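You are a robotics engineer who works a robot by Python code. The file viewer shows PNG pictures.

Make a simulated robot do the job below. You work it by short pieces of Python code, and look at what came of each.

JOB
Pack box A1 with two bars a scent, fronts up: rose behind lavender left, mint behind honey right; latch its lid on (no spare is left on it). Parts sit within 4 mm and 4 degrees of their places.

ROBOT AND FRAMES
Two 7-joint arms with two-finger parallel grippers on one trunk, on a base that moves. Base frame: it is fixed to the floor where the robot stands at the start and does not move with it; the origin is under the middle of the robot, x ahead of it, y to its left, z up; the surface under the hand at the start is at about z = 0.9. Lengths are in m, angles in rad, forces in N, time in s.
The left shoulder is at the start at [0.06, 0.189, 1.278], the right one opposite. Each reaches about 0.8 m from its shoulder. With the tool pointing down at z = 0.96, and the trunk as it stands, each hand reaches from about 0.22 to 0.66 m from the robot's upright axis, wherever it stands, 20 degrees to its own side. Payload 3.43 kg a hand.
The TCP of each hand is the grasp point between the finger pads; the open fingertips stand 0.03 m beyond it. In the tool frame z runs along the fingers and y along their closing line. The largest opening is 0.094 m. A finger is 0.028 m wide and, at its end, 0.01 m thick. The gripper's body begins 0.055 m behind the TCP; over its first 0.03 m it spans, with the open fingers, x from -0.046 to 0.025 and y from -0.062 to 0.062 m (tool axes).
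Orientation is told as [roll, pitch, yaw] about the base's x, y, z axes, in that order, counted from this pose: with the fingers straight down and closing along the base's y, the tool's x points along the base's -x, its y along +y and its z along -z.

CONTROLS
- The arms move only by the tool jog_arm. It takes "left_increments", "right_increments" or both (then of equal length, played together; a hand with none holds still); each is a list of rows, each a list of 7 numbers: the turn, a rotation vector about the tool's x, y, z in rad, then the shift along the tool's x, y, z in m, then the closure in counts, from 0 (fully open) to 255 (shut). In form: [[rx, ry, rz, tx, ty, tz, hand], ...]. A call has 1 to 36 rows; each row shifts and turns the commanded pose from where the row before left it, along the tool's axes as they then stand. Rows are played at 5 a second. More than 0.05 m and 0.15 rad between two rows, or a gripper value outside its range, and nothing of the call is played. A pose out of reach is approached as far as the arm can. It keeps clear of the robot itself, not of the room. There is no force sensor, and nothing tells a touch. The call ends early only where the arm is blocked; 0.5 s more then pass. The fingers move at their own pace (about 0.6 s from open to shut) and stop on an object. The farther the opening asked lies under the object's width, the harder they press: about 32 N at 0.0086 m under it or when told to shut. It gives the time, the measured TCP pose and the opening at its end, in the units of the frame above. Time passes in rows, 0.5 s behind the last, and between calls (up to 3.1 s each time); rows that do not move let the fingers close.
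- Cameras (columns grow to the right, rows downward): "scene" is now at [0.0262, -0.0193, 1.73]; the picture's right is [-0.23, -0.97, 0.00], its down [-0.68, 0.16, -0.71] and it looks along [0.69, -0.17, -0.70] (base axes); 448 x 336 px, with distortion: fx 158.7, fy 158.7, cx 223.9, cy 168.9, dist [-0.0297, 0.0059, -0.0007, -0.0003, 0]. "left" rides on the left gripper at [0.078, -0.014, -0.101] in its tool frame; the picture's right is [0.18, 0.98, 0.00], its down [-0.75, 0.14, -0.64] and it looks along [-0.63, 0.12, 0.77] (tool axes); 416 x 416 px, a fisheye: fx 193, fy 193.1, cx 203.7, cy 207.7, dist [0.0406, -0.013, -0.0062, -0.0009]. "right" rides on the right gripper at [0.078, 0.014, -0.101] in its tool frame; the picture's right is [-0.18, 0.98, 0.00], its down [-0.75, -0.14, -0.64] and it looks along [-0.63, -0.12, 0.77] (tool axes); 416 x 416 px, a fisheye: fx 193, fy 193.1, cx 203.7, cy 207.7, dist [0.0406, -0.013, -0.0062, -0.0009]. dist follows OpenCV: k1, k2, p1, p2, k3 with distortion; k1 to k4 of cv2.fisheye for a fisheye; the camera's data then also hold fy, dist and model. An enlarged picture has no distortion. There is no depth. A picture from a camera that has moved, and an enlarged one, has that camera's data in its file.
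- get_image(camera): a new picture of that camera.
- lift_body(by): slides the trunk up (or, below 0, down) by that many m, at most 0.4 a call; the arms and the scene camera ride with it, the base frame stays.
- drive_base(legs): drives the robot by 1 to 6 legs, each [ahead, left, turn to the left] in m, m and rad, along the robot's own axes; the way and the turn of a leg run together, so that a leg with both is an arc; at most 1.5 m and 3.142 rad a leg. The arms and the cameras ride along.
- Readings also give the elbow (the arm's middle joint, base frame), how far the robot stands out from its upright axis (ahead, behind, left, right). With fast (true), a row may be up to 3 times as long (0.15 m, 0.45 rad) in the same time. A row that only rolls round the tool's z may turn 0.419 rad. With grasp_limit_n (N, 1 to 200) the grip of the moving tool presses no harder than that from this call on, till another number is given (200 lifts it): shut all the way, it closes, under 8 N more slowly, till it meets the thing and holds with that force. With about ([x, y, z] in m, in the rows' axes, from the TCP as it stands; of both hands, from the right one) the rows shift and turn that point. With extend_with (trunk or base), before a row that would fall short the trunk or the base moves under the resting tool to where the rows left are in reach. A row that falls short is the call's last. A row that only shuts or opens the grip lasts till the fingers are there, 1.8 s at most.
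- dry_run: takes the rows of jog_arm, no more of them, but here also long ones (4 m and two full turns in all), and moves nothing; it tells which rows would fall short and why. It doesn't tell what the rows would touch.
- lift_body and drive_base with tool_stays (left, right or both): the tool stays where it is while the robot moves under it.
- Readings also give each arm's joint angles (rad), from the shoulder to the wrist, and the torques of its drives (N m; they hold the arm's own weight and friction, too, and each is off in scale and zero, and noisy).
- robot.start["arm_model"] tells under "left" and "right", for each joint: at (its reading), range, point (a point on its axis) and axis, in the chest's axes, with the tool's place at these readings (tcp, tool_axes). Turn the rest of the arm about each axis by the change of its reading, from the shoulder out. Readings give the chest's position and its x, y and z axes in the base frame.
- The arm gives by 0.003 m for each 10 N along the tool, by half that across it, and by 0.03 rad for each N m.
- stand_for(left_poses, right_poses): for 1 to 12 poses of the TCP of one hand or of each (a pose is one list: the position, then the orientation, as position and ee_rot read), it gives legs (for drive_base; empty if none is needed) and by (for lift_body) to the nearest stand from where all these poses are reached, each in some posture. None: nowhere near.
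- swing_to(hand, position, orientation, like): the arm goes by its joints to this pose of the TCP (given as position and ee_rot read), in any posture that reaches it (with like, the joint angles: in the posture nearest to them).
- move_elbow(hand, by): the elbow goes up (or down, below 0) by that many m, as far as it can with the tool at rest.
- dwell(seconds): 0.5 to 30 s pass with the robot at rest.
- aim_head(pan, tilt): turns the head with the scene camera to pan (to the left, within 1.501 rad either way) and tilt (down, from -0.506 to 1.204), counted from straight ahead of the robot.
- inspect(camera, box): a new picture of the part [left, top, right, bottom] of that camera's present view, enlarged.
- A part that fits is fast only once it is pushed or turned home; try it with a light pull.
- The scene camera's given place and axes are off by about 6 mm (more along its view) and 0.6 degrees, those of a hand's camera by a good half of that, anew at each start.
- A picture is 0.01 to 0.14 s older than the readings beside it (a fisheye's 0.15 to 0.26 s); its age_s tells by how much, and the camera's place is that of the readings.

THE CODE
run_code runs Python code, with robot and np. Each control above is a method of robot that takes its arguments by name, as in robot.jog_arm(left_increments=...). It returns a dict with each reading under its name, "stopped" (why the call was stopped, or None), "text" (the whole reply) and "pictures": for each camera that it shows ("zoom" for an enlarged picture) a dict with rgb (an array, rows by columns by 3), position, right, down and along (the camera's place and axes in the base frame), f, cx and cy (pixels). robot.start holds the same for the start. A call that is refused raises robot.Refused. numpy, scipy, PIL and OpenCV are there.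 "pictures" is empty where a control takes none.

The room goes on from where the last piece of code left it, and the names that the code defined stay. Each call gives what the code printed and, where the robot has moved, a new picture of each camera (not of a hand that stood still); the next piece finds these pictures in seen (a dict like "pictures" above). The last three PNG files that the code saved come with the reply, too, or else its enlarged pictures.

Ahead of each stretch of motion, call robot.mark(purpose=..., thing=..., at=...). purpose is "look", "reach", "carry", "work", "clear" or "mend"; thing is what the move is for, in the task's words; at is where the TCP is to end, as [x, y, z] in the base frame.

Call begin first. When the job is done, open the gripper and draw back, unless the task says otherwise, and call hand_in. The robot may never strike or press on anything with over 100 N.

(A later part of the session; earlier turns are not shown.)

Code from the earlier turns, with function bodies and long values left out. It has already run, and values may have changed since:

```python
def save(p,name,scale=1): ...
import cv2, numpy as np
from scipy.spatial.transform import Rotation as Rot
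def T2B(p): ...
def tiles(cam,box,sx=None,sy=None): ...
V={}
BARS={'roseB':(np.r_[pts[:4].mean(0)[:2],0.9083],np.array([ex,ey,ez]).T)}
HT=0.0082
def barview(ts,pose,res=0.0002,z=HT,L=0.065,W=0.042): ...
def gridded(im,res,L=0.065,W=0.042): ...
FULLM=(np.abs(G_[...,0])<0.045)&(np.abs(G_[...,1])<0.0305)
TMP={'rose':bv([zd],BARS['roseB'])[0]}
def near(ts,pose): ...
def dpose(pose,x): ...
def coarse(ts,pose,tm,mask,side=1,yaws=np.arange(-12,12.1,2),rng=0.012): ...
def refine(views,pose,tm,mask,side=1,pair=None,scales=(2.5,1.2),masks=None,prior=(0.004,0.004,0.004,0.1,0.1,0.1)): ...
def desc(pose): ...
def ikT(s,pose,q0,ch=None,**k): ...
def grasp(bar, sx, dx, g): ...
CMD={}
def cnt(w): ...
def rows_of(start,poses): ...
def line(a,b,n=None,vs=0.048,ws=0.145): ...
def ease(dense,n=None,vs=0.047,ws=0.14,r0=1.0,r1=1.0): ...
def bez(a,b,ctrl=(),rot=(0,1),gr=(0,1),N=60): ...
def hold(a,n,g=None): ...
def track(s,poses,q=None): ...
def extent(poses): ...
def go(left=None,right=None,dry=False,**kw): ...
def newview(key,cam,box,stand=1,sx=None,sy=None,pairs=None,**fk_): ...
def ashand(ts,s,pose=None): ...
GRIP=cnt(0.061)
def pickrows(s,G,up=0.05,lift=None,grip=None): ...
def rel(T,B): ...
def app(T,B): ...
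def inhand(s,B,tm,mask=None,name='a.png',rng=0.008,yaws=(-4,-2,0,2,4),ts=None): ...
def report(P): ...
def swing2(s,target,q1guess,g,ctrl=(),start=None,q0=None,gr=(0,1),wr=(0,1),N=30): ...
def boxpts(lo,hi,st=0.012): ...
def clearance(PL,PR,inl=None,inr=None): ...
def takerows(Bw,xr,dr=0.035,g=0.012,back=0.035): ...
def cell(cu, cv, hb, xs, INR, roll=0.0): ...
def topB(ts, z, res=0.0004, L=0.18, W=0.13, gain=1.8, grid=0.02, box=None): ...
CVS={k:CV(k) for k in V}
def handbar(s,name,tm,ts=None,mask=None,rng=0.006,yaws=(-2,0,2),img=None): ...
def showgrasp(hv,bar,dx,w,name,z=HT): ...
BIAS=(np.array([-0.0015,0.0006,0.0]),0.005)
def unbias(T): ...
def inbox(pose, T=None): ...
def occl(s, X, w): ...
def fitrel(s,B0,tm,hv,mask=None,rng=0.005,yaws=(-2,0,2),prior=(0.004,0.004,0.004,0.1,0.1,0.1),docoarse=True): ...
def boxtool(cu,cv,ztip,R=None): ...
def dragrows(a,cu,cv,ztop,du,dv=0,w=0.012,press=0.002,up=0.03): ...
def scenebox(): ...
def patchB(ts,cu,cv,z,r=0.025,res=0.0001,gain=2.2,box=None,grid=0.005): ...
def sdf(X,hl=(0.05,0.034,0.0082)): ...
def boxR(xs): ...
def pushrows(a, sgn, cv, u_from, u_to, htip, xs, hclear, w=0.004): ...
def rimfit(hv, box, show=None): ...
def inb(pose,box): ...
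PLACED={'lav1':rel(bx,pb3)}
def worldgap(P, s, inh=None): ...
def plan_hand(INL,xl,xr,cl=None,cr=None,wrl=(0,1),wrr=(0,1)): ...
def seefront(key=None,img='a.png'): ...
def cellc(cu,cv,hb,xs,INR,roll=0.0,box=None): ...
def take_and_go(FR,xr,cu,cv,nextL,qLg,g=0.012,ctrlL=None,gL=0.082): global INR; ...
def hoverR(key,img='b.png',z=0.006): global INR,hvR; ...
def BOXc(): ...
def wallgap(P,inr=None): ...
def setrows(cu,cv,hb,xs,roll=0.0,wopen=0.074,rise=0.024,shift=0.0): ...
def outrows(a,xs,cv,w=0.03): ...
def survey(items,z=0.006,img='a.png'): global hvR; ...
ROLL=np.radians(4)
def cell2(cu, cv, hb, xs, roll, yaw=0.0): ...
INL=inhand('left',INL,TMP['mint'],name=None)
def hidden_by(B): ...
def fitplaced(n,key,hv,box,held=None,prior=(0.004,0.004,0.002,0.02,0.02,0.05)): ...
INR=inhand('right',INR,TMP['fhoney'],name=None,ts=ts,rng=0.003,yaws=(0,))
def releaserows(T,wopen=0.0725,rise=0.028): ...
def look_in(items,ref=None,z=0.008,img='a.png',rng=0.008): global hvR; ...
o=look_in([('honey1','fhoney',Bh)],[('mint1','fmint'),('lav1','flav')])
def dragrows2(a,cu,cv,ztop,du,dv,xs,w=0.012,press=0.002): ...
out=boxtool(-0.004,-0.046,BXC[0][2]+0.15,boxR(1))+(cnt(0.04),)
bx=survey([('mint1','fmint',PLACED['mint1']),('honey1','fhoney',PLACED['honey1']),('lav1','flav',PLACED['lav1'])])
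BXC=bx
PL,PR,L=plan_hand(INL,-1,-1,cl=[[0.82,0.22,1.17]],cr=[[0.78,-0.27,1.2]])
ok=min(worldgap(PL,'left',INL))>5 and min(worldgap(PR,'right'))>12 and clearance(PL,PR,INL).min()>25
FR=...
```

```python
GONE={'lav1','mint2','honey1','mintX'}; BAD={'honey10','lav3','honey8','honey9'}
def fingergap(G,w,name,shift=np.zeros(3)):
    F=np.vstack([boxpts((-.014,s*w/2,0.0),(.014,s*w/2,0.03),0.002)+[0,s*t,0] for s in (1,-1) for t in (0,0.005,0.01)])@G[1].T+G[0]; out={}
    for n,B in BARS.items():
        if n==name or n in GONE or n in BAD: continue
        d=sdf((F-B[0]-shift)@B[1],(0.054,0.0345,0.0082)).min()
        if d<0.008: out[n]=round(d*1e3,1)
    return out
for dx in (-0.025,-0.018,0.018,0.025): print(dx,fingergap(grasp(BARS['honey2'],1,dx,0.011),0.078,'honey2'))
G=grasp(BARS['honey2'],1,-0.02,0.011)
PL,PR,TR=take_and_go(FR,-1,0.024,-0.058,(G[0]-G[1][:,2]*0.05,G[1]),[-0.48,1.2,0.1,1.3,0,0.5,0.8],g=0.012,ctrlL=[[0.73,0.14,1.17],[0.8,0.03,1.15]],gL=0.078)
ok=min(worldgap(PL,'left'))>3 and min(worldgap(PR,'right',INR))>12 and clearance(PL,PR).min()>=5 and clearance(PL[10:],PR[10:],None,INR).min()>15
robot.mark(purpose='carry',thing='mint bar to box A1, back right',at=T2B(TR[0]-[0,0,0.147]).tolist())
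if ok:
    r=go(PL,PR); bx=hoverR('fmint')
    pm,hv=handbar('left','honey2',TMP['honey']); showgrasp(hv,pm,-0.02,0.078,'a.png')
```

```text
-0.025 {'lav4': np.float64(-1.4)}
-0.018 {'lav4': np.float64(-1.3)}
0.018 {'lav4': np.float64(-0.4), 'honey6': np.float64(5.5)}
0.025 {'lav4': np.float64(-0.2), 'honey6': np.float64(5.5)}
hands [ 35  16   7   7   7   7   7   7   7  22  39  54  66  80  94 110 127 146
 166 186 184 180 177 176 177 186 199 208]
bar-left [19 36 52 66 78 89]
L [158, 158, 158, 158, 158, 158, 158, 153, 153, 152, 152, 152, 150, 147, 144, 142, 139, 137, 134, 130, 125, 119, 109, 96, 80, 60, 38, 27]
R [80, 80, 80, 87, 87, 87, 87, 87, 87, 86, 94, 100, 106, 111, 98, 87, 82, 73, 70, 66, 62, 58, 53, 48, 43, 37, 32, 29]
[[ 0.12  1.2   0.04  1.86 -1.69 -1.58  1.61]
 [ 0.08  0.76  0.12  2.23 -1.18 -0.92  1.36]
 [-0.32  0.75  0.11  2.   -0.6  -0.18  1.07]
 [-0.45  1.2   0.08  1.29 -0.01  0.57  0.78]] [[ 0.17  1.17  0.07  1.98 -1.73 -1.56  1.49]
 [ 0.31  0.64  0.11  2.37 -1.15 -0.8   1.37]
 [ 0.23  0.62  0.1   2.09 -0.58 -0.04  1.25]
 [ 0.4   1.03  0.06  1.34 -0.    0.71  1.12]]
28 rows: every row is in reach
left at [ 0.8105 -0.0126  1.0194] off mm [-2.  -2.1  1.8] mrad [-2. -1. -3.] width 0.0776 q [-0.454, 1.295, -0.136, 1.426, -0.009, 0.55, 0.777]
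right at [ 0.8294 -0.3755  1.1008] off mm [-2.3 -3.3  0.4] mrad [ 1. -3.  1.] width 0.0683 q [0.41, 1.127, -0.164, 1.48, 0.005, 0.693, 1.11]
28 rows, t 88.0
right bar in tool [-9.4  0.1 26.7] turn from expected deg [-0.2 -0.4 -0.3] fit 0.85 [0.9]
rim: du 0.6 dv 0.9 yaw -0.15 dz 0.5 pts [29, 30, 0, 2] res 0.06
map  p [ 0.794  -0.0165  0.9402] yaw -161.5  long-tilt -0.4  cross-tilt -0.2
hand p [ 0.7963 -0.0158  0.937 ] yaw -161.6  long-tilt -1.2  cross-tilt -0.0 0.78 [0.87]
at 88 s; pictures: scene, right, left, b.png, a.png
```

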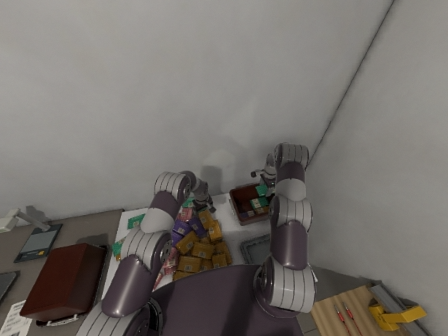

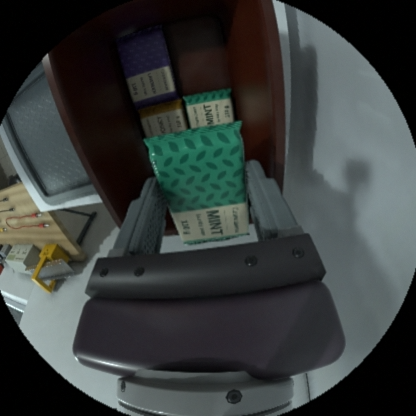

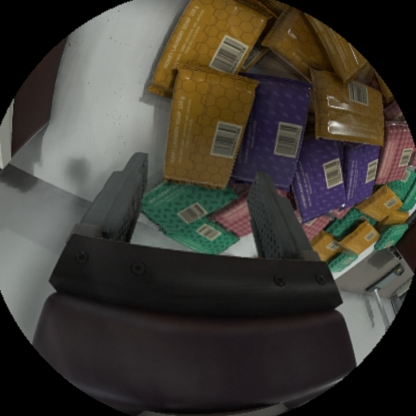

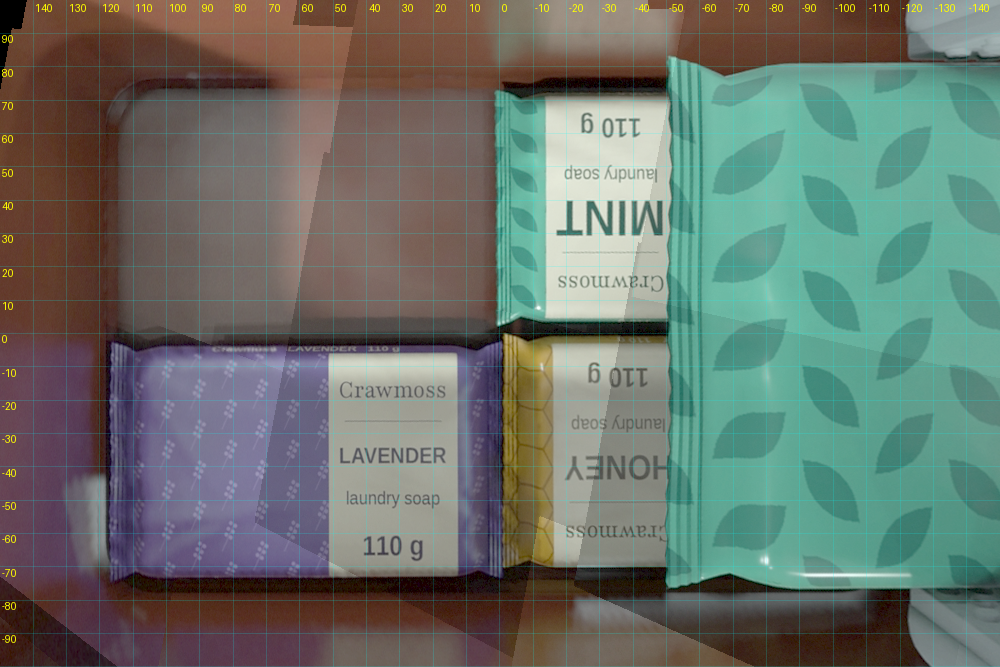

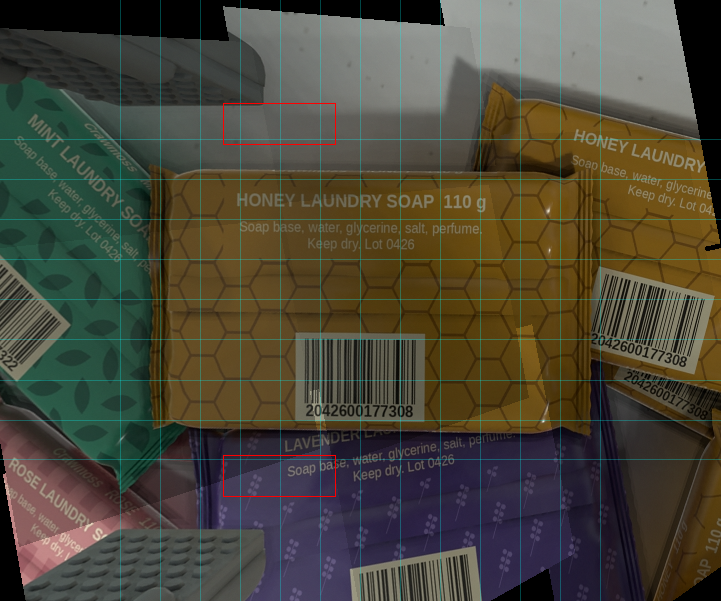

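```python
BXC=bx
bar=(pm[0],BARS['honey2'][1]); barg=dpose(bar,np.array([0,0,0,np.radians(-1.5),0,0]))
print(fingergap(grasp(dpose(BARS['honey2'],np.array([0,0,0,np.radians(-1.5),0,0])),1,-0.02,0.0108),0.076,'honey2'))
G=grasp(barg,1,-0.02,0.0108); INL=rel(G,barg); PL=pickrows('left',G); PL=[(p,R,cnt(0.076) if g<GRIP-1 else g) for p,R,g in PL]
H1=0.0172
PR,TS=setrows(0.0255,-0.0578,H1+0.0012,1,wopen=0.073)
PR+=pushrows(PR[-1],1,-0.058,-0.009,0.0045,H1+0.005,1,H1+0.029)
out=boxtool(-0.005,-0.05,BXC[0][2]+0.15,boxR(1))+(cnt(0.03),); PR+=ease(bez(PR[-1],out,[PR[-1][0]+BXC[1]@[-0.004,0,0.05]],gr=(0.5,1)))
print(len(PR),wallgap(PR,INR))
robot.mark(purpose='carry',thing='mint bar into box A1; left hand takes a honey bar',at=T2B(TS[0]).tolist())
r=go(PL,PR); GONE.add('honey2')
INL=inhand('left',INL,TMP['honey'],name=None)
B0=rel(BXC,app(TS,INR)); B0=(np.array([0.0385,-0.058,0.0082+H1]),B0[1])
bx=survey([('mint2','fmint',B0),('honey1','fhoney',PLACED['honey1']),('lav1','flav',PLACED['lav1'])],z=0.025)
```

```text
{'lav4': np.float64(0.4)}
26 [99, 12.4, 9.7, 6.8, 4.8, 4.2, 4.2, 5.4, 5.4, 6.7, 7.9, 7.9, 30.2, 25.6, 14.4, 12.8, 11.8, 14.7, 20.5, 23.9, 23.9, 23.9, 26.2, 56.4, 63.0, 99]
left at [ 0.8135 -0.0111  1.0149] off mm [-1.8 -0.9  0.3] mrad [-2.  4. -1.] width 0.0687 q [-0.456, 1.312, -0.122, 1.372, -0.04, 0.595, 0.805]
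right at [ 0.8021 -0.3744  1.0819] off mm [-1.  -1.8  0.9] mrad [ 2. -2. -4.] width 0.03 q [0.433, 1.052, -0.04, 1.545, 0.007, 0.583, 1.093]
26 rows, t 94.4
left bar in tool [21.9 -0.3 27.1] turn from expected deg [ 1.8 -0.4 -0.1] fit 0.81 [0.85]
rim: du -1.3 dv 0.0 yaw 0.35 dz -1.8 pts [35, 31, 0, 0] res 0.12
mint2 0.88 [0.93] u 38.7 v -57.5 h 16.6 yaw -0.3 tilt [ 0.7 -0.8]
honey1 0.7 [0.83] u -33.0 v -59.1 h 1.6 yaw 0.3 tilt [-0.9 -1. ]
lav1 0.65 [0.75] u -35.4 v 57.0 h 2.9 yaw 0.2 tilt [0.2 2.6]
at 94 s; pictures: scene, right, left, a.png
```

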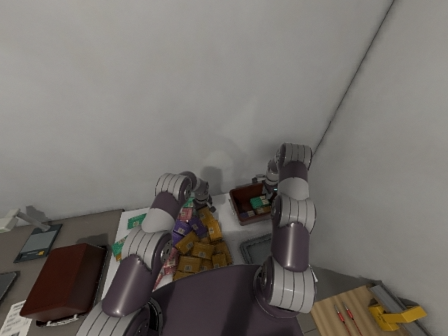

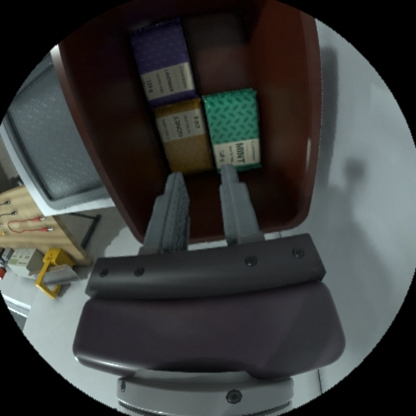

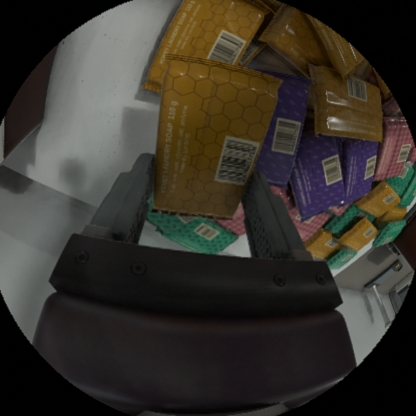

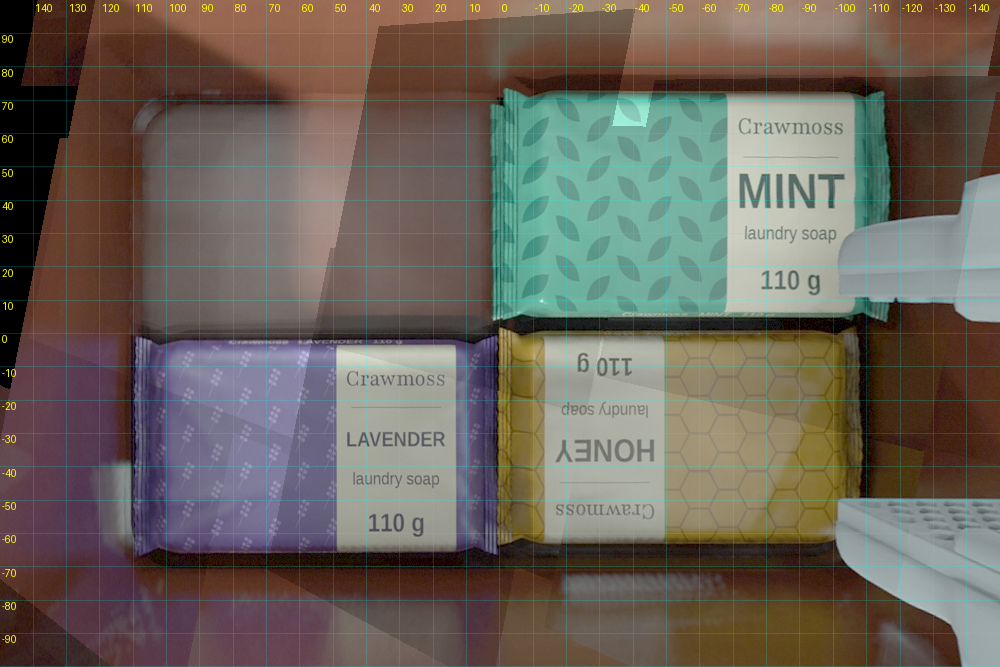

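```python
BXC=bx; BOX=(bx[0]+BIAS[0],bx[1])
PL,PR,L=plan_hand(INL,-1,-1,cl=[[0.79,0.05,1.14]],cr=[[0.78,-0.28,1.2]])
robot.mark(purpose='carry',thing='honey bar, turned over from hand to hand',at=T2B(L[0]).tolist())
ok=min(worldgap(PL,'left',INL))>5 and min(worldgap(PR,'right'))>12 and clearance(PL,PR,INL).min()>25
if ok:
    r=go(PL,PR); FR=seefront('fhoney')
```

```text
15 19 rel [-0.0129 -0.      0.0262]
hands [195 188 184 184 186 188 191 196 172 150 132 116 101  86  73  61  51  43
  39]
L [23, 32, 42, 52, 61, 69, 78, 87, 95, 104, 113, 122, 131, 140, 149, 156, 160, 158, 157]
R [19, 30, 41, 51, 59, 66, 71, 74, 75, 75, 76, 77, 78, 80, 84, 87, 86, 88, 85]
[[-0.45  1.31 -0.12  1.37 -0.04  0.6   0.8 ]
 [-0.37  0.87  0.08  1.91 -0.58 -0.13  1.08]
 [-0.07  0.75  0.25  2.05 -1.13 -0.85  1.36]
 [ 0.1   1.03  0.35  1.69 -1.67 -1.58  1.63]] [[ 0.43  1.05 -0.04  1.54  0.01  0.58  1.09]
 [ 0.32  0.63  0.13  2.08 -0.62 -0.12  1.26]
 [ 0.46  0.56  0.28  2.23 -1.26 -0.83  1.42]
 [ 0.31  0.97  0.39  1.78 -1.89 -1.54  1.58]]
19 rows: every row is in reach
left at [0.7206 0.0271 1.1691] off mm [-1.3  0.  -0.6] mrad [ 2.  2. -3.] width 0.0687 q [0.091, 1.201, 0.023, 1.895, -1.669, -1.573, 1.593]
right at [ 0.6851 -0.0771  1.1726] off mm [-2.6 -0.8  0.1] mrad [ 0.  1. -1.] width 0.0857 q [0.323, 1.119, 0.108, 1.951, -1.895, -1.527, 1.538]
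19 rows, t 99.2
front: moved mm [-0.1 -0.3  2.3] deg [ 0.  -0.7 -0.6] 0.88 [0.99]
at 99 s; pictures: scene, right, left, a.png
```

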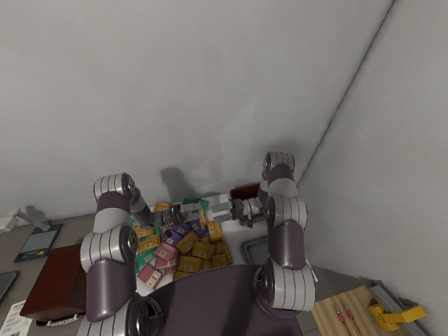

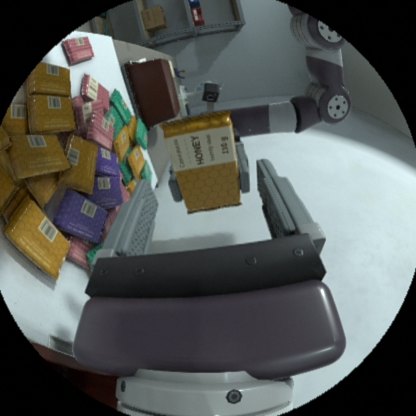

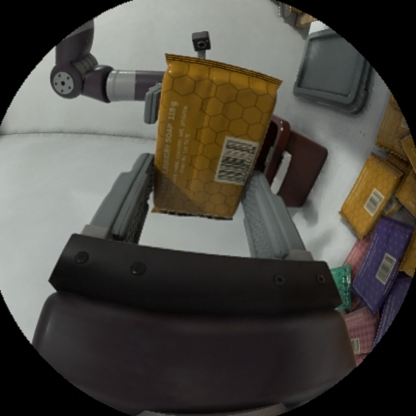

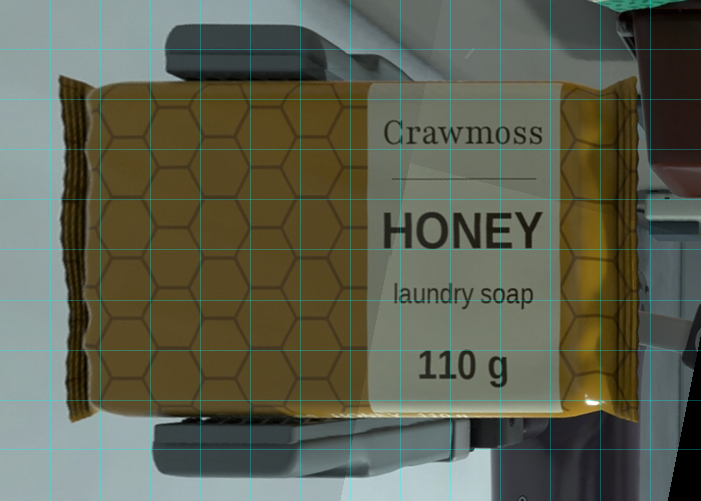

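```python
for dx in (-0.025,-0.018,0.0,0.018,0.025): print(dx,fingergap(grasp(BARS['roseC'],1,dx,0.011),0.078,'roseC'))
G=grasp(BARS['roseC'],1,0.02,0.011)
PL,PR,TR=take_and_go(FR,-1,-0.027,-0.0585,(G[0]-G[1][:,2]*0.055,G[1]),[0.07,1.0,0.2,1.75,0.1,0.3,0.7],g=0.012,gL=0.08)
ok=min(worldgap(PL,'left'))>3 and min(worldgap(PR,'right',INR))>12 and clearance(PL,PR).min()>=5 and clearance(PL[10:],PR[10:],None,INR).min()>15
robot.mark(purpose='carry',thing='honey bar to box A1, front right',at=T2B(TR[0]-[0,0,0.13]).tolist())
if ok:
    r=go(PL,PR); bx=hoverR('fhoney',z=0.025)
    pm,hv=handbar('left','roseC',TMP['rose'],rng=0.008,yaws=(-4,-2,0,2,4)); showgrasp(hv,pm,0.02,0.08,'a.png')
```

```text
-0.025 {}
-0.018 {}
0.0 {}
0.018 {'honey5': np.float64(-3.9)}
0.025 {'honey5': np.float64(-6.7)}
hands [ 32  13   8   7   7   7   7   7   7  18  36  55  72  93 117 144 175 208
 244 258 274 290 309 326 345 363 383 395]
bar-left [ 15  34  53  71  88 107]
L [157, 157, 157, 157, 157, 157, 157, 152, 152, 152, 151, 151, 149, 146, 144, 140, 137, 133, 129, 124, 118, 111, 101, 90, 76, 53, 28, 16]
R [85, 85, 85, 85, 85, 85, 85, 85, 85, 91, 98, 103, 107, 111, 99, 87, 82, 74, 71, 67, 63, 58, 53, 48, 43, 37, 31, 29]
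[[ 0.12  1.2   0.02  1.89 -1.69 -1.57  1.6 ]
 [ 0.23  0.74  0.15  2.39 -1.14 -1.    1.33]
 [ 0.04  0.6   0.18  2.39 -0.52 -0.35  1.04]
 [ 0.03  0.94  0.25  1.89  0.1   0.29  0.74]] [[ 0.16  1.11  0.13  1.99 -1.72 -1.52  1.47]
 [ 0.32  0.61  0.17  2.37 -1.15 -0.83  1.34]
 [ 0.26  0.56  0.16  2.17 -0.57 -0.14  1.21]
 [ 0.44  0.87  0.14  1.57 -0.    0.56  1.08]]
28 rows: every row is in reach
left at [0.668  0.2014 1.0149] off mm [-2.4 -0.9 -0.7] mrad [ 1.  4. -0.] width 0.081 q [0.024, 1.037, 0.082, 1.979, 0.11, 0.265, 0.735]
right at [ 0.775  -0.3705  1.1029] off mm [-4.9 -1.5  2.5] mrad [-3. -1.  0.] width 0.0684 q [0.447, 1.038, -0.188, 1.768, -0.003, 0.517, 1.079]
28 rows, t 106.0
right bar in tool [-15.3   0.1  27.3] turn from expected deg [-0.5 -0.5  0.1] fit 0.82 [0.91]
rim: du 1.7 dv 0.7 yaw -0.31 dz -1.2 pts [37, 22, 0, 1] res 0.09
map  p [0.6649 0.2145 0.9321] yaw -129.3  long-tilt 9.7  cross-tilt -8.3
hand p [0.6681 0.2153 0.9309] yaw -129.2  long-tilt 9.4  cross-tilt -7.5 0.88 [0.94]
at 106 s; pictures: scene, right, left, b.png, a.png
```

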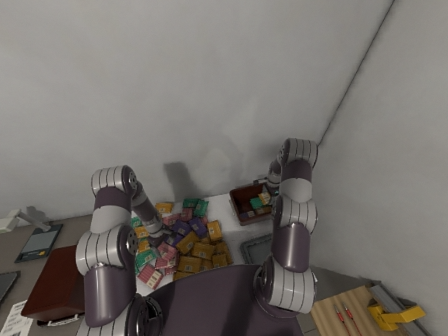

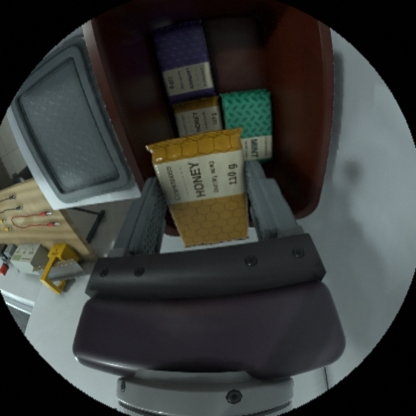

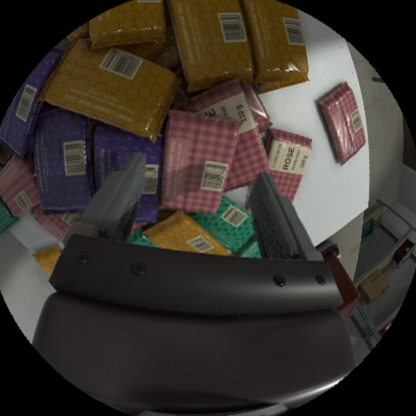

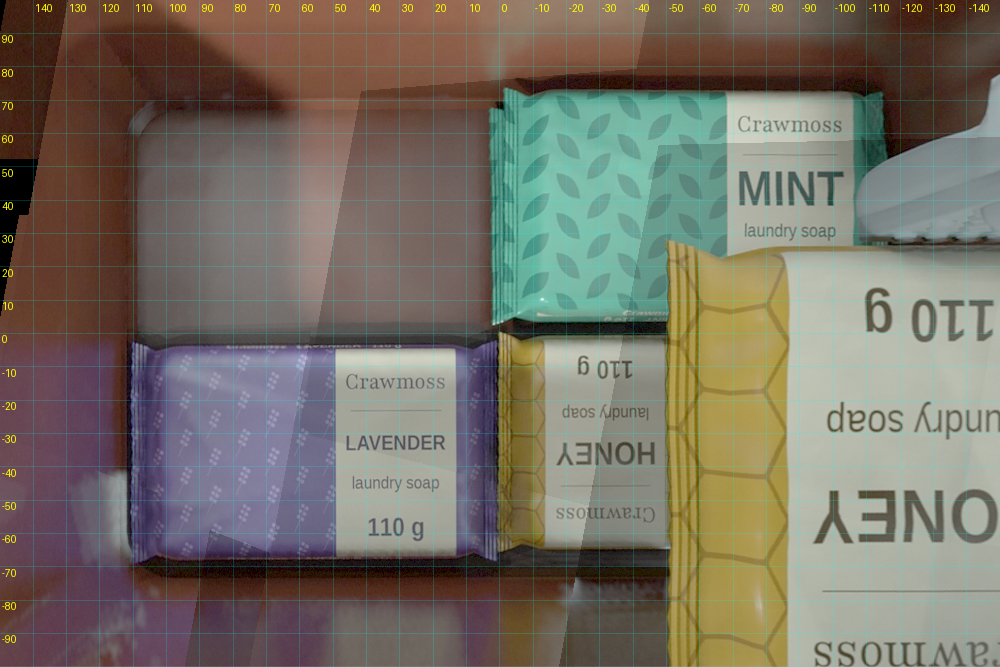

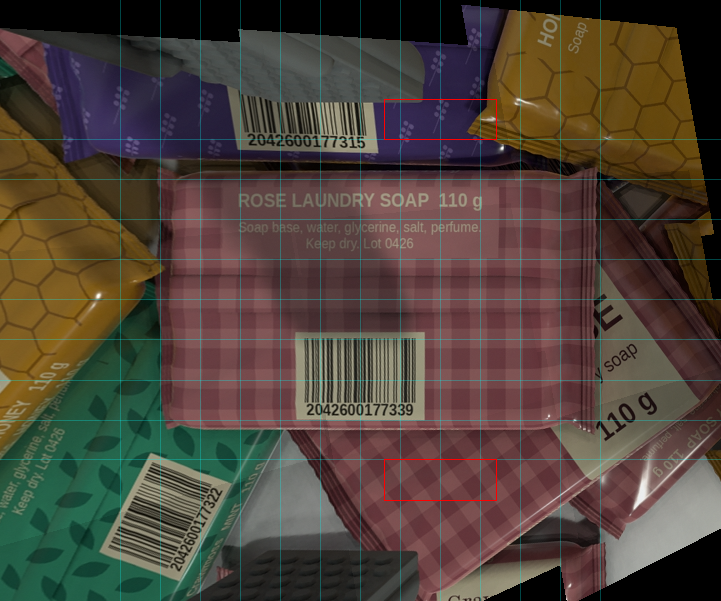

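```python
BXC=bx
newview('l5','left',[0,20,365,260],sx=61,sy=60); hv5=ashand(V['l5'],'left')
s_,p3=coarse(near(hv5,BARS['lav3']),BARS['lav3'],TMP['lav'],FULLM,yaws=np.arange(-8,12,2),rng=0.015); p3,cc=refine([hv5],p3,TMP['lav'],FULLM); print('lav3',s_,desc(p3),cc)
for x in (-0.02,0,0.02):
    for y in (0.037,0.047):
        q=rel(p3,app(pm,(np.array([x,y,HT]),np.eye(3))))[0]; print(x,y,'step mm',round((q[2]-HT)*1e3,1),'lav3 y',round(q[1]*1e3))
for n in ['roseF','roseE']:
    for dx in (-0.02,0,0.018,0.025): print(n,dx,fingergap(grasp(BARS[n],1,dx,0.011),0.078,n))
save(np.vstack([np.hstack([gridded(barview(CVS[k],BARS[n],0.0003,L=0.08,W=0.07),0.0003,L=0.08,W=0.07) for k in ['l1','s1']]) for n in ['roseF','roseE']]),'a.png')
for sx in (1,-1):
  for dx in (-0.02,0.02):
    G=grasp(BARS['roseB'],sx,dx,0.012); q,e1,e2=ikT('left',G,[0.5,1.0,0.5,2.0,0,-0.4,0.7*sx]); a=CMD['left']; b=(G[0]+[0.02,0.02,0.05],G[1],a[2])
    P=line(a,b)+line(b,G+(a[2],)); print(sx,dx,q.round(2),round(e1,4),len(P),robot.dry_run(left_increments=rows_of(a,P))['text'])
```

```text
lav3 0.32834458 p [0.7296 0.182  0.9277] yaw -129.6  long-tilt 0.5  cross-tilt 8.5 [0.45]
-0.02 0.037 step mm -0.4 lav3 y -30
-0.02 0.047 step mm -3.2 lav3 y -21
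0 0.037 step mm 2.6 lav3 y -30
0 0.047 step mm -0.1 lav3 y -20
0.02 0.037 step mm 5.7 lav3 y -29
0.02 0.047 step mm 2.9 lav3 y -19
roseF -0.02 {'mintR': np.float64(-5.9), 'roseE': np.float64(-4.1)}
roseF 0 {'mintR': np.float64(-6.9), 'roseE': np.float64(-4.1)}
roseF 0.018 {'lav4': np.float64(2.1), 'mintR': np.float64(-3.1), 'roseE': np.float64(-0.8)}
roseF 0.025 {'lav2': np.float64(5.3), 'lav4': np.float64(-2.6), 'mintR': np.float64(3.0), 'roseE': np.float64(0.5)}
roseE -0.02 {}
roseE 0 {'lav2': np.float64(3.9)}
roseE 0.018 {'lav2': np.float64(0.4)}
roseE 0.025 {'lav2': np.float64(-0.7), 'roseF': np.float64(2.9)}
1 -0.02 [ 1.    1.12  0.75  2.06 -0.   -0.78  0.71] 0.0 9 every row is in reach
1 0.02 [ 0.71  1.14  0.82  2.06 -0.   -0.88  1.  ] 0.0 9 every row is in reach
-1 -0.02 [ 1.    1.12  0.75  2.06 -0.   -0.78 -2.43] 0.0002 18 left hand would fall short: row 15, 17 (row 15: joint 3, 5 at its end (1 is at the shoulder); short by 0.006 m and 0.052 rad; another posture of the arm reaches the last pose; with extend_with the robot looks for a place from which the rows are in reach)
-1 0.02 [ 0.71  1.14  0.82  2.06 -0.   -0.88 -2.14] 0.0002 18 left hand would fall short: row 15, 16, 17, 18 (row 15: joint 3, 5 at its end (1 is at the shoulder); short by 0.015 m and 0.14 rad; another posture of the arm reaches the last pose; with extend_with the robot looks for a place from which the rows are in reach)
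at 106 s; pictures: scene, a.png
```

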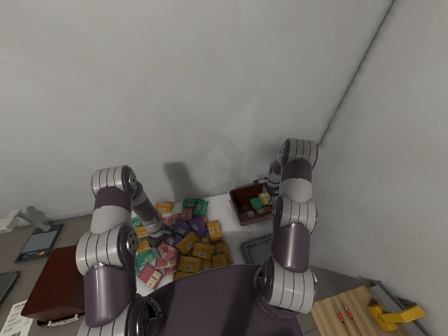

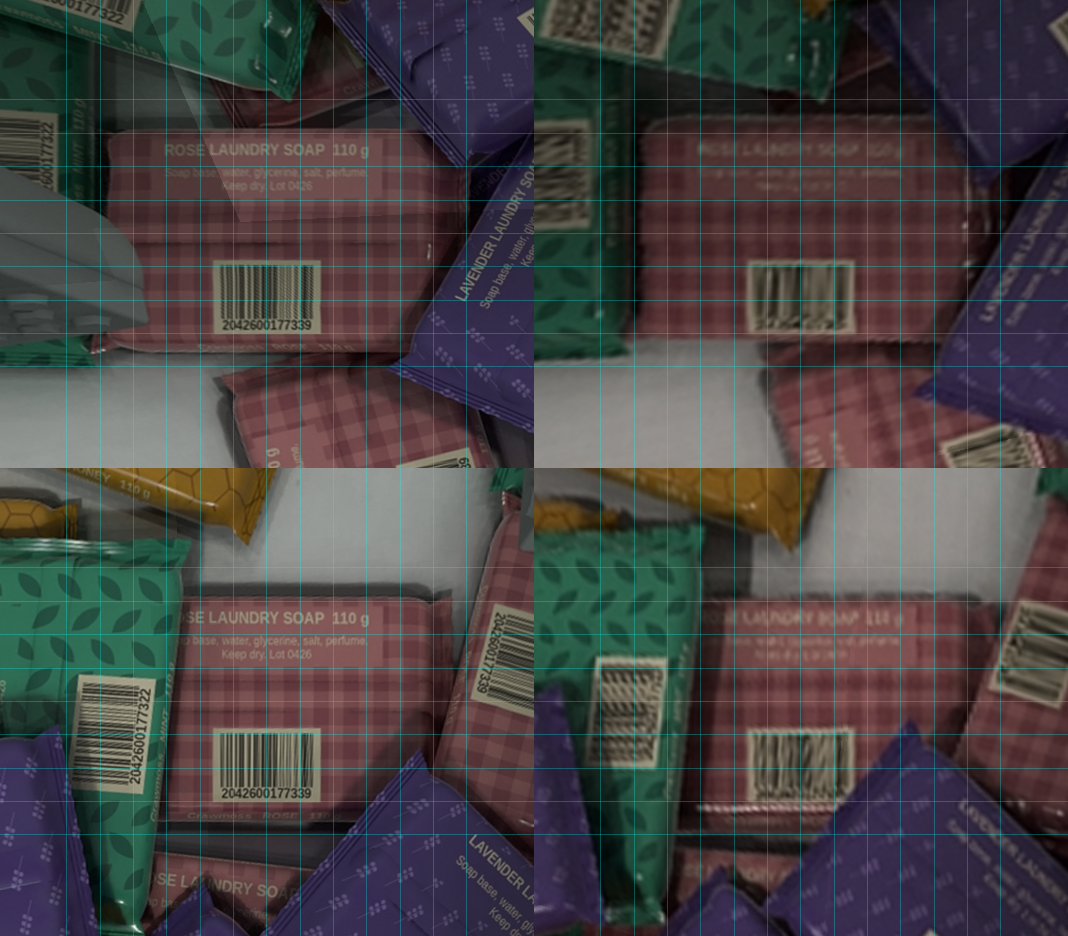

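```python
G=grasp(BARS['roseB'],1,0.018,0.012); a=CMD['left']; b=(G[0]+[0,0,0.045],G[1],cnt(0.084))
PL=ease(bez(a,b,[[0.60,0.235,1.025],[0.46,0.275,1.0]],rot=(0,0.45))); Q,E=track('left',PL); print(Q.round(2),E,extent(PL))
T1=cell2(-0.030,-0.0585,0.060,1,ROLL,0.0); a=CMD['right']; PR=ease(bez(a,T1+(GRIP,),[T1[0]+BXC[1]@[0.004,0,0.06]],rot=(0,0.6)),vs=0.03,r1=2); print(wallgap(PR,INR))
go(PL,PR,dry=True)
```

```text
[[ 0.05  1.02  0.1   2.01  0.14  0.22  0.74]
 [ 0.08  0.97  0.16  2.07  0.27  0.12  0.72]
 [ 0.11  0.78  0.48  1.97  0.47  0.06  0.62]
 [ 0.14  0.54  0.87  1.8   0.59  0.04  0.59]
 [ 0.18  0.32  1.18  1.68  0.67  0.03  0.61]
 [ 0.22  0.13  1.44  1.6   0.72  0.01  0.65]
 [ 0.26 -0.04  1.63  1.56  0.75 -0.    0.7 ]
 [ 0.41  0.    1.63  1.68  0.04 -0.17  1.26]
 [ 0.63  0.12  1.63  1.74 -0.   -0.34  1.08]
 [ 0.73  0.22  1.63  1.73 -0.   -0.44  0.98]] 0.0013972336504445844 hand u 0.375..0.763 v 0.111..0.318 z 0.950..1.158
[99, 12.1, 9.8, 7.9, 7.2]
10 rows: left hand would fall short: row 9, 10 (row 9: the arm would meet the robot's body; short by 0.041 m and 0.0 rad; the last pose is in reach with the trunk moved by 0.05 m; with extend_with the robot looks for a place from which the rows are in reach)
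at 106 s; pictures: scene
```

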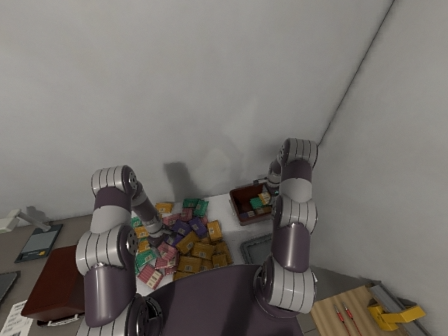

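```python
def tiltgrasp(bar,sx,dx,g,t):
    G=grasp(bar,sx,dx,g); tip=G[0]+G[1][:,2]*0.03; R=G[1]@Rot.from_euler('y',t).as_matrix(); tip=tip-G[1][:,2]*0.014*abs(np.sin(t))*0.6
    return (tip-R[:,2]*0.03,R)
a=CMD['left']
for dx,off in [(0.018,(0.012,0.012,0.035)),(0.018,(0.0,0.03,0.035)),(0.018,(0.0,0.0,0.025)),(-0.02,(0,0,0.045)),(-0.02,(0.01,0.01,0.04))]:
    G=grasp(BARS['roseB'],1,dx,0.012); b=(G[0]+off,G[1],cnt(0.084))
    P=ease(bez(a,b,[[0.60,0.235,1.025],[0.48,b[0][1]+0.01,0.995]],rot=(0,0.45))); P+=line(b,G+(b[2],),2); P+=line(P[-1],(G[0]+[0.012,0.012,0.03],G[1],GRIP),2)
    print(dx,off,len(P),robot.dry_run(left_increments=rows_of(a,P))['text'])
```

```text
0.018 (0.012, 0.012, 0.035) 14 every row is in reach
0.018 (0.0, 0.03, 0.035) 14 every row is in reach
0.018 (0.0, 0.0, 0.025) 14 left hand would fall short: row 8, 10 (row 8: joint 3 at its end (1 is at the shoulder); short by 0.047 m and 0.0 rad; another posture of the arm reaches the last pose; with extend_with the robot looks for a place from which the rows are in reach)
-0.02 (0, 0, 0.045) 14 every row is in reach
-0.02 (0.01, 0.01, 0.04) 14 every row is in reach
at 106 s; pictures: scene
```

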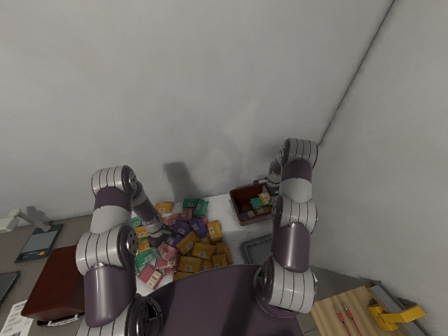

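```python
G=grasp(BARS['roseB'],1,0.018,0.012); b=(G[0]+[0.012,0.014,0.035],G[1])
dL,QL=swing2('left',b,[0.75,1.05,0.7,2.1,0,-0.75,0.95],cnt(0.086),[[0.60,0.245,1.03],[0.47,0.285,1.0]]); PL=ease(dL); print(QL[::3].round(2)); report(PL); print(worldgap(PL,'left'))
P=PL+line(PL[-1],G+(PL[-1][2],),2); P+=line(P[-1],(G[0]+[0.012,0.012,0.03],G[1],GRIP),2); go(P,dry=True)
```

```text
[[ 0.03  1.04  0.08  1.98  0.11  0.26  0.74]
 [ 0.07  0.98  0.15  2.05  0.1   0.16  0.76]
 [ 0.12  0.93  0.21  2.12  0.09  0.05  0.78]
 [ 0.18  0.91  0.28  2.18  0.08 -0.06  0.8 ]
 [ 0.25  0.89  0.35  2.22  0.07 -0.16  0.83]
 [ 0.33  0.89  0.42  2.25  0.05 -0.27  0.85]
 [ 0.42  0.9   0.49  2.26  0.04 -0.38  0.87]
 [ 0.52  0.92  0.56  2.26  0.03 -0.49  0.89]
 [ 0.63  0.95  0.62  2.25  0.02 -0.59  0.92]
 [ 0.71  0.98  0.69  2.22  0.01 -0.7   0.94]
 [ 0.75  1.01  0.75  2.19 -0.   -0.81  0.96]]
   [0.61  0.233 1.019] z [-0.17 -0.03 -0.99] x [-0.52 -0.85  0.11] low 0.980
   [0.503 0.27  0.998] z [-0.11 -0.04 -0.99] x [-0.16 -0.98  0.06] low 0.962
   [0.455 0.274 0.97 ] z [ 0. -0. -1.] x [ 0.14 -0.99 -0.  ] low 0.940
[19, 20, 16, 9, 2, -5, -14, -20]
12 rows: every row is in reach
at 106 s; pictures: scene
```

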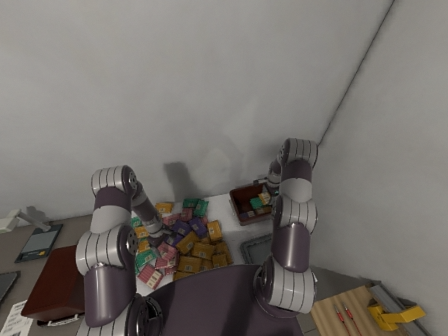

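```python
PL=ease(dL,10); go(PL,PR,dry=True)
robot.mark(purpose='carry',thing='honey bar into box A1; left hand to a rose bar',at=T2B(T1[0]-[0,0,0.023]).tolist())
r=go(PL,PR); print(r['text'][-330:])
pm,hv=handbar('left','roseB',TMP['rose']); showgrasp(hv,pm,0.018,0.086,'b.png')
ts=tiles('right',[30,0,370,250],57,63); hvR=ashand(ts,'right'); bx=rimfit(hvR,BXC)
INR=inhand('right',INR,TMP['fhoney'],name=None,ts=ts,rng=0.003,yaws=(0,))
pa=fitplaced('mint2','fmint',hvR,BXC,INR); pl=fitplaced('lav1','flav',hvR,BXC,INR); print('held',inb(app(CMD['right'],INR),BXC))
save(topB(hvR,0.025,0.0003,L=0.15,W=0.1,gain=2.0,grid=0.01,box=BXC),'a.png')
```

```text
10 rows: every row is in reach
left at [0.454  0.2721 0.9697] off mm [-1.5 -1.8  0.2] mrad [-0.  2. -3.] width 0.0863 q [0.737, 1.122, 0.649, 2.227, 0.0, -0.855, 0.976]
right at [ 0.7768 -0.3649  0.9943] off mm [-3.4  1.5 -2.3] mrad [ 5. -1. -0.] width 0.0684 q [0.424, 1.347, -0.133, 1.503, -0.047, 0.497, 1.143]
10 rows, t 108.6
t the tool's z of: [1.745, -4.189]
trunk travel left (down, up): [-0.93, 0.06]
robot x, y, heading: [0.3016, -0.0844, -0.307]
stands out: [0.532, 0.243, 0.46, 0.426]
chest position: [0.3016, -0.0872, 1.3736]
chest axes: [[0.9531, -0.3027, -0.0019], [0.3027, 0.9531, 0.0003], [0.0018, -0.0009, 1.0]]
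head pan, tilt: [-0.234, 0.778]
map  p [0.4408 0.2777 0.9083] yaw -81.7  long-tilt 0.0  cross-tilt -0.0
hand p [0.4431 0.2793 0.9071] yaw -82.0  long-tilt -0.5  cross-tilt 0.8 0.73 [0.78]
rim: du -1.3 dv -0.0 yaw -0.29 dz 0.0 pts [0, 10, 0, 0] res 0.03
right bar in tool [-15.1   0.1  27.1] turn from expected deg [0.2 0.2 0.1] fit 0.82 [0.84]
mint2 [0.8] seen 0.48 u 39.5 v -63.1 h 17.7 yaw -0.6 tilt [ 1.7 -1.8]
lav1 [0.72] seen 0.89 u -35.0 v 52.3 h 4.4 yaw 0.2 tilt [0.5 2.5]
held u -30.0 v -58.2 h 60.3 yaw -0.1 tilt [0.2 4.2]
at 109 s; pictures: scene, right, left, b.png, a.png
```

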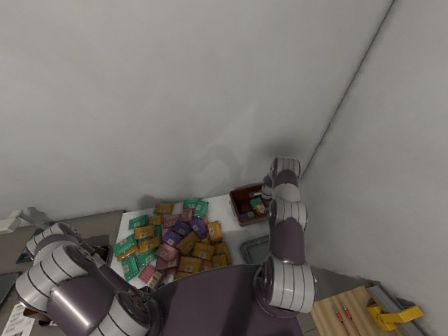

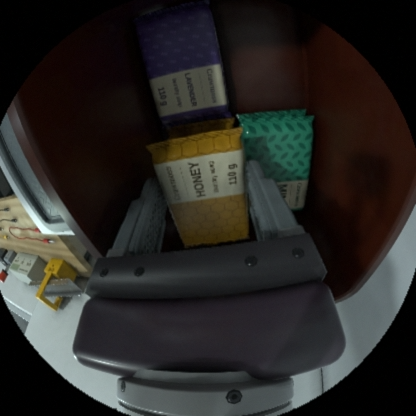

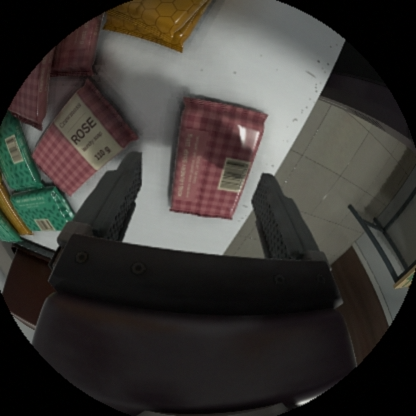

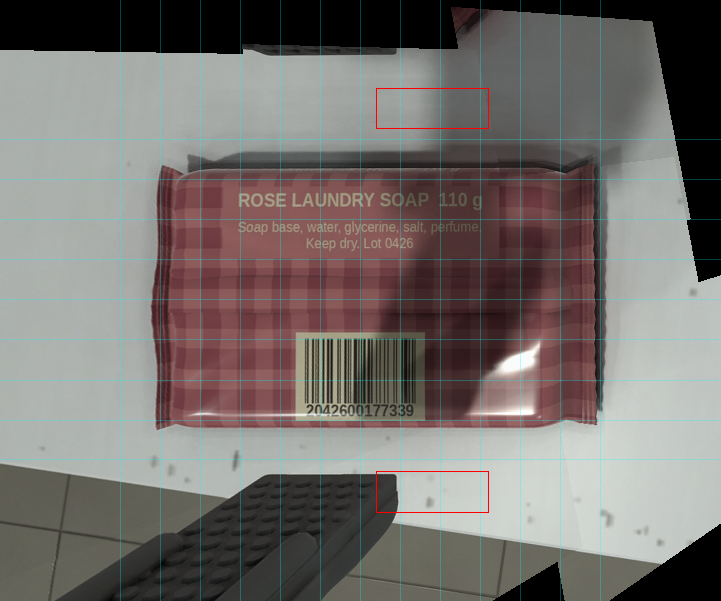

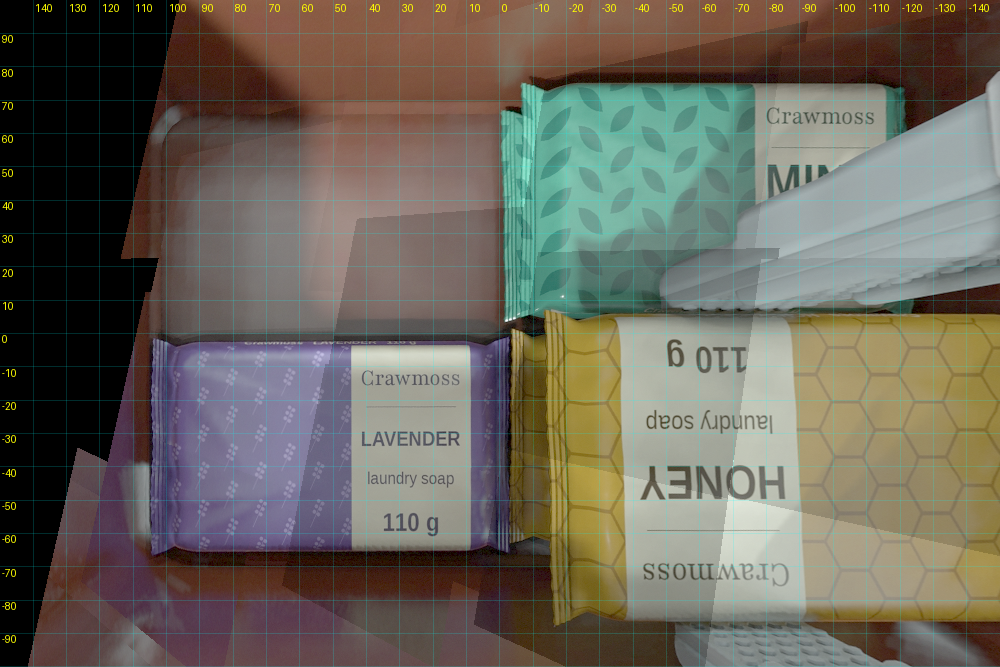

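```python
BXC=app(BXC,(np.array([0.0008,-0.0051,0.0008]),np.eye(3)))
T2=cell2(-0.0310,-0.0582,0.0367,1,ROLL,-0.2); PR=releaserows(T2,rise=0.02); print(wallgap(PR,INR))
r=go(right=PR)
Bh=rel(BXC,app(cellc(-0.032,-0.058,H1,1,INR),INR))
o=look_in([('honey2','fhoney',Bh)],[('mint2','fmint'),('lav1','flav')],z=0.025)
```

```text
[10.4, 6.6, 5.2, 5.2, 4.5, 4.5, 6.3, 8.2]
right at [ 0.7795 -0.3723  0.9942] off mm [-2.2 -0.9  0.5] mrad [ 0.  2. -1.] width 0.0725 q [0.433, 1.358, -0.131, 1.471, -0.063, 0.511, 1.152]
8 rows, t 110.8
mint2 [0.81] seen 0.46 u 37.8 v -55.0 h 16.4 yaw -0.4 tilt [ 1.2 -1.8]
lav1 [0.73] seen 0.89 u -36.7 v 59.8 h 3.0 yaw 0.3 tilt [-0.   2.6]
honey2 0.73 [0.81] u -31.7 v -58.1 h 17.6 yaw -0.0 tilt [-0.2 -0.3]
at 111 s; pictures: scene, right, a.png
```

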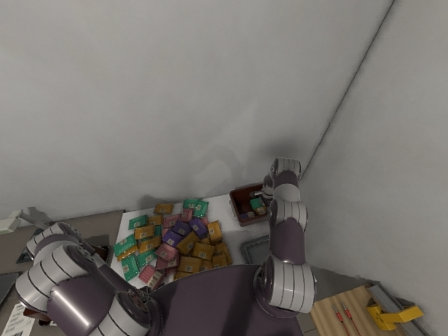

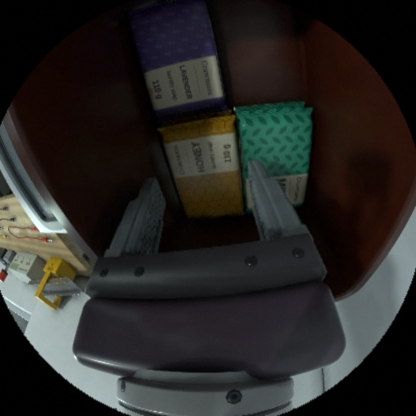

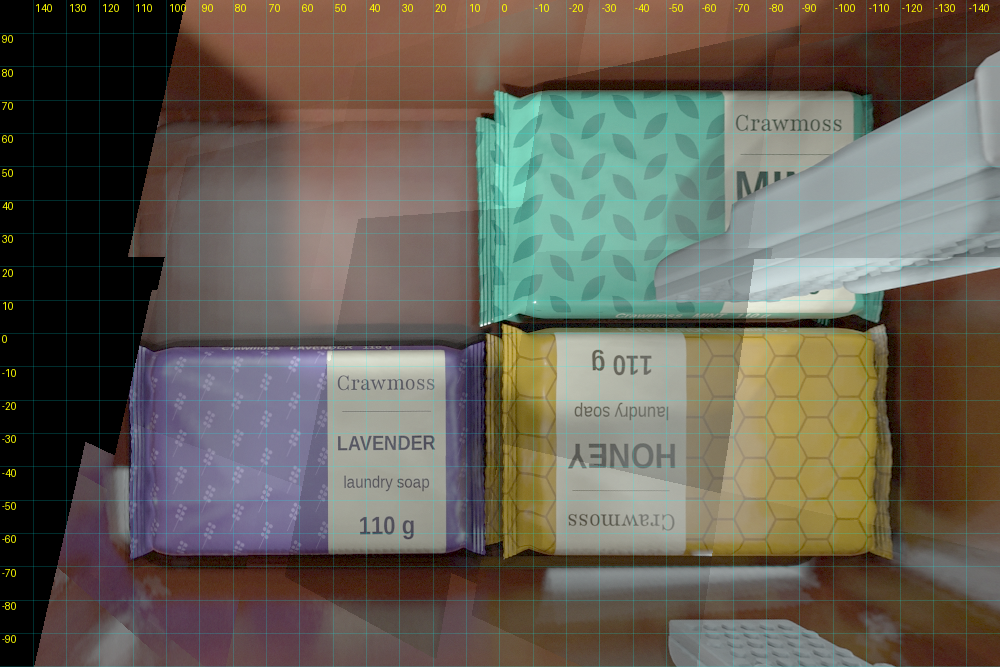

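```python
BXC=app(BXC,(np.array([-0.0005,0.0025,0]),np.eye(3))); PLACED['honey2']=(o['honey2'][0]+[0.0005,-0.0025,0],o['honey2'][1])
PR=dragrows2(CMD['right'],-0.018,-0.060,BXC[0][2]+0.0338,-0.0056,0.002,1,press=0.0017); n0=len(PR)
out=boxtool(-0.004,-0.046,BXC[0][2]+0.15,boxR(1))+(cnt(0.04),); PR+=ease(bez(PR[-1],out,[PR[-1][0]+[0,0,0.06]],gr=(0.4,1))); print(wallgap(PR))
bar=(pm[0],BARS['roseB'][1]); G=grasp(bar,1,0.018,0.0115); INL=rel(G,bar); a=CMD['left']; b=G+(a[2],)
PL=hold(a,n0+1)+ease(bez(a,b,[G[0]+[0,0,0.02]]),vs=0.025,r1=2)+hold(b,1)+hold(b,2,GRIP); PL+=ease(bez(PL[-1],(G[0]+[0.016,0.016,0.035],G[1],GRIP),[G[0]+[0,0,0.015]]),vs=0.03,r0=1.5)
go(PL,PR,dry=True)
robot.mark(purpose='work',thing='honey bar, slid to its place in box A1; left hand takes a rose bar',at=T2B(PR[n0-1][0]).tolist())
r=go(PL,PR); GONE.add('roseB')
INL=inhand('left',INL,TMP['rose'],name=None)
PLACED['honey2']=(PLACED['honey2'][0]+[-0.004,0.002,0],PLACED['honey2'][1])
bx=survey([('mint2','fmint',PLACED['mint2']),('honey2','fhoney',PLACED['honey2']),('lav1','flav',PLACED['lav1'])],z=0.025)
```

```text
[19.7, 20.5, 20.1, 19.6, 19.6, 18.2, 15.4, 14.0, 14.0, 41.6, 47.9, 55.1, 99]
20 rows: every row is in reach
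left at [0.4597 0.2761 0.9699] off mm [-2.  -1.3  1.1] mrad [-3.  4. -3.] width 0.0684 q [0.723, 1.103, 0.644, 2.217, 0.0, -0.819, 0.988]
right at [ 0.8005 -0.3733  1.0836] off mm [-4.2 -2.8  1.8] mrad [-1. -4. -0.] width 0.04 q [0.433, 1.126, -0.133, 1.59, 0.002, 0.553, 1.096]
20 rows, t 116.1
left bar in tool [-19.1  -0.3  27.1] turn from expected deg [ 0.5 -0.4  0. ] fit 0.83 [0.87]
rim: du 1.4 dv 0.0 yaw 0.19 dz -2.4 pts [36, 30, 0, 0] res 0.08
mint2 0.88 [0.91] u 38.7 v -55.7 h 15.5 yaw -0.3 tilt [ 0.6 -0.9]
honey2 0.76 [0.84] u -35.6 v -58.2 h 16.5 yaw -0.1 tilt [-0.5 -0.9]
lav1 0.7 [0.75] u -35.6 v 59.0 h 2.5 yaw 0.2 tilt [0.1 2.5]
at 116 s; pictures: scene, right, left, a.png
```

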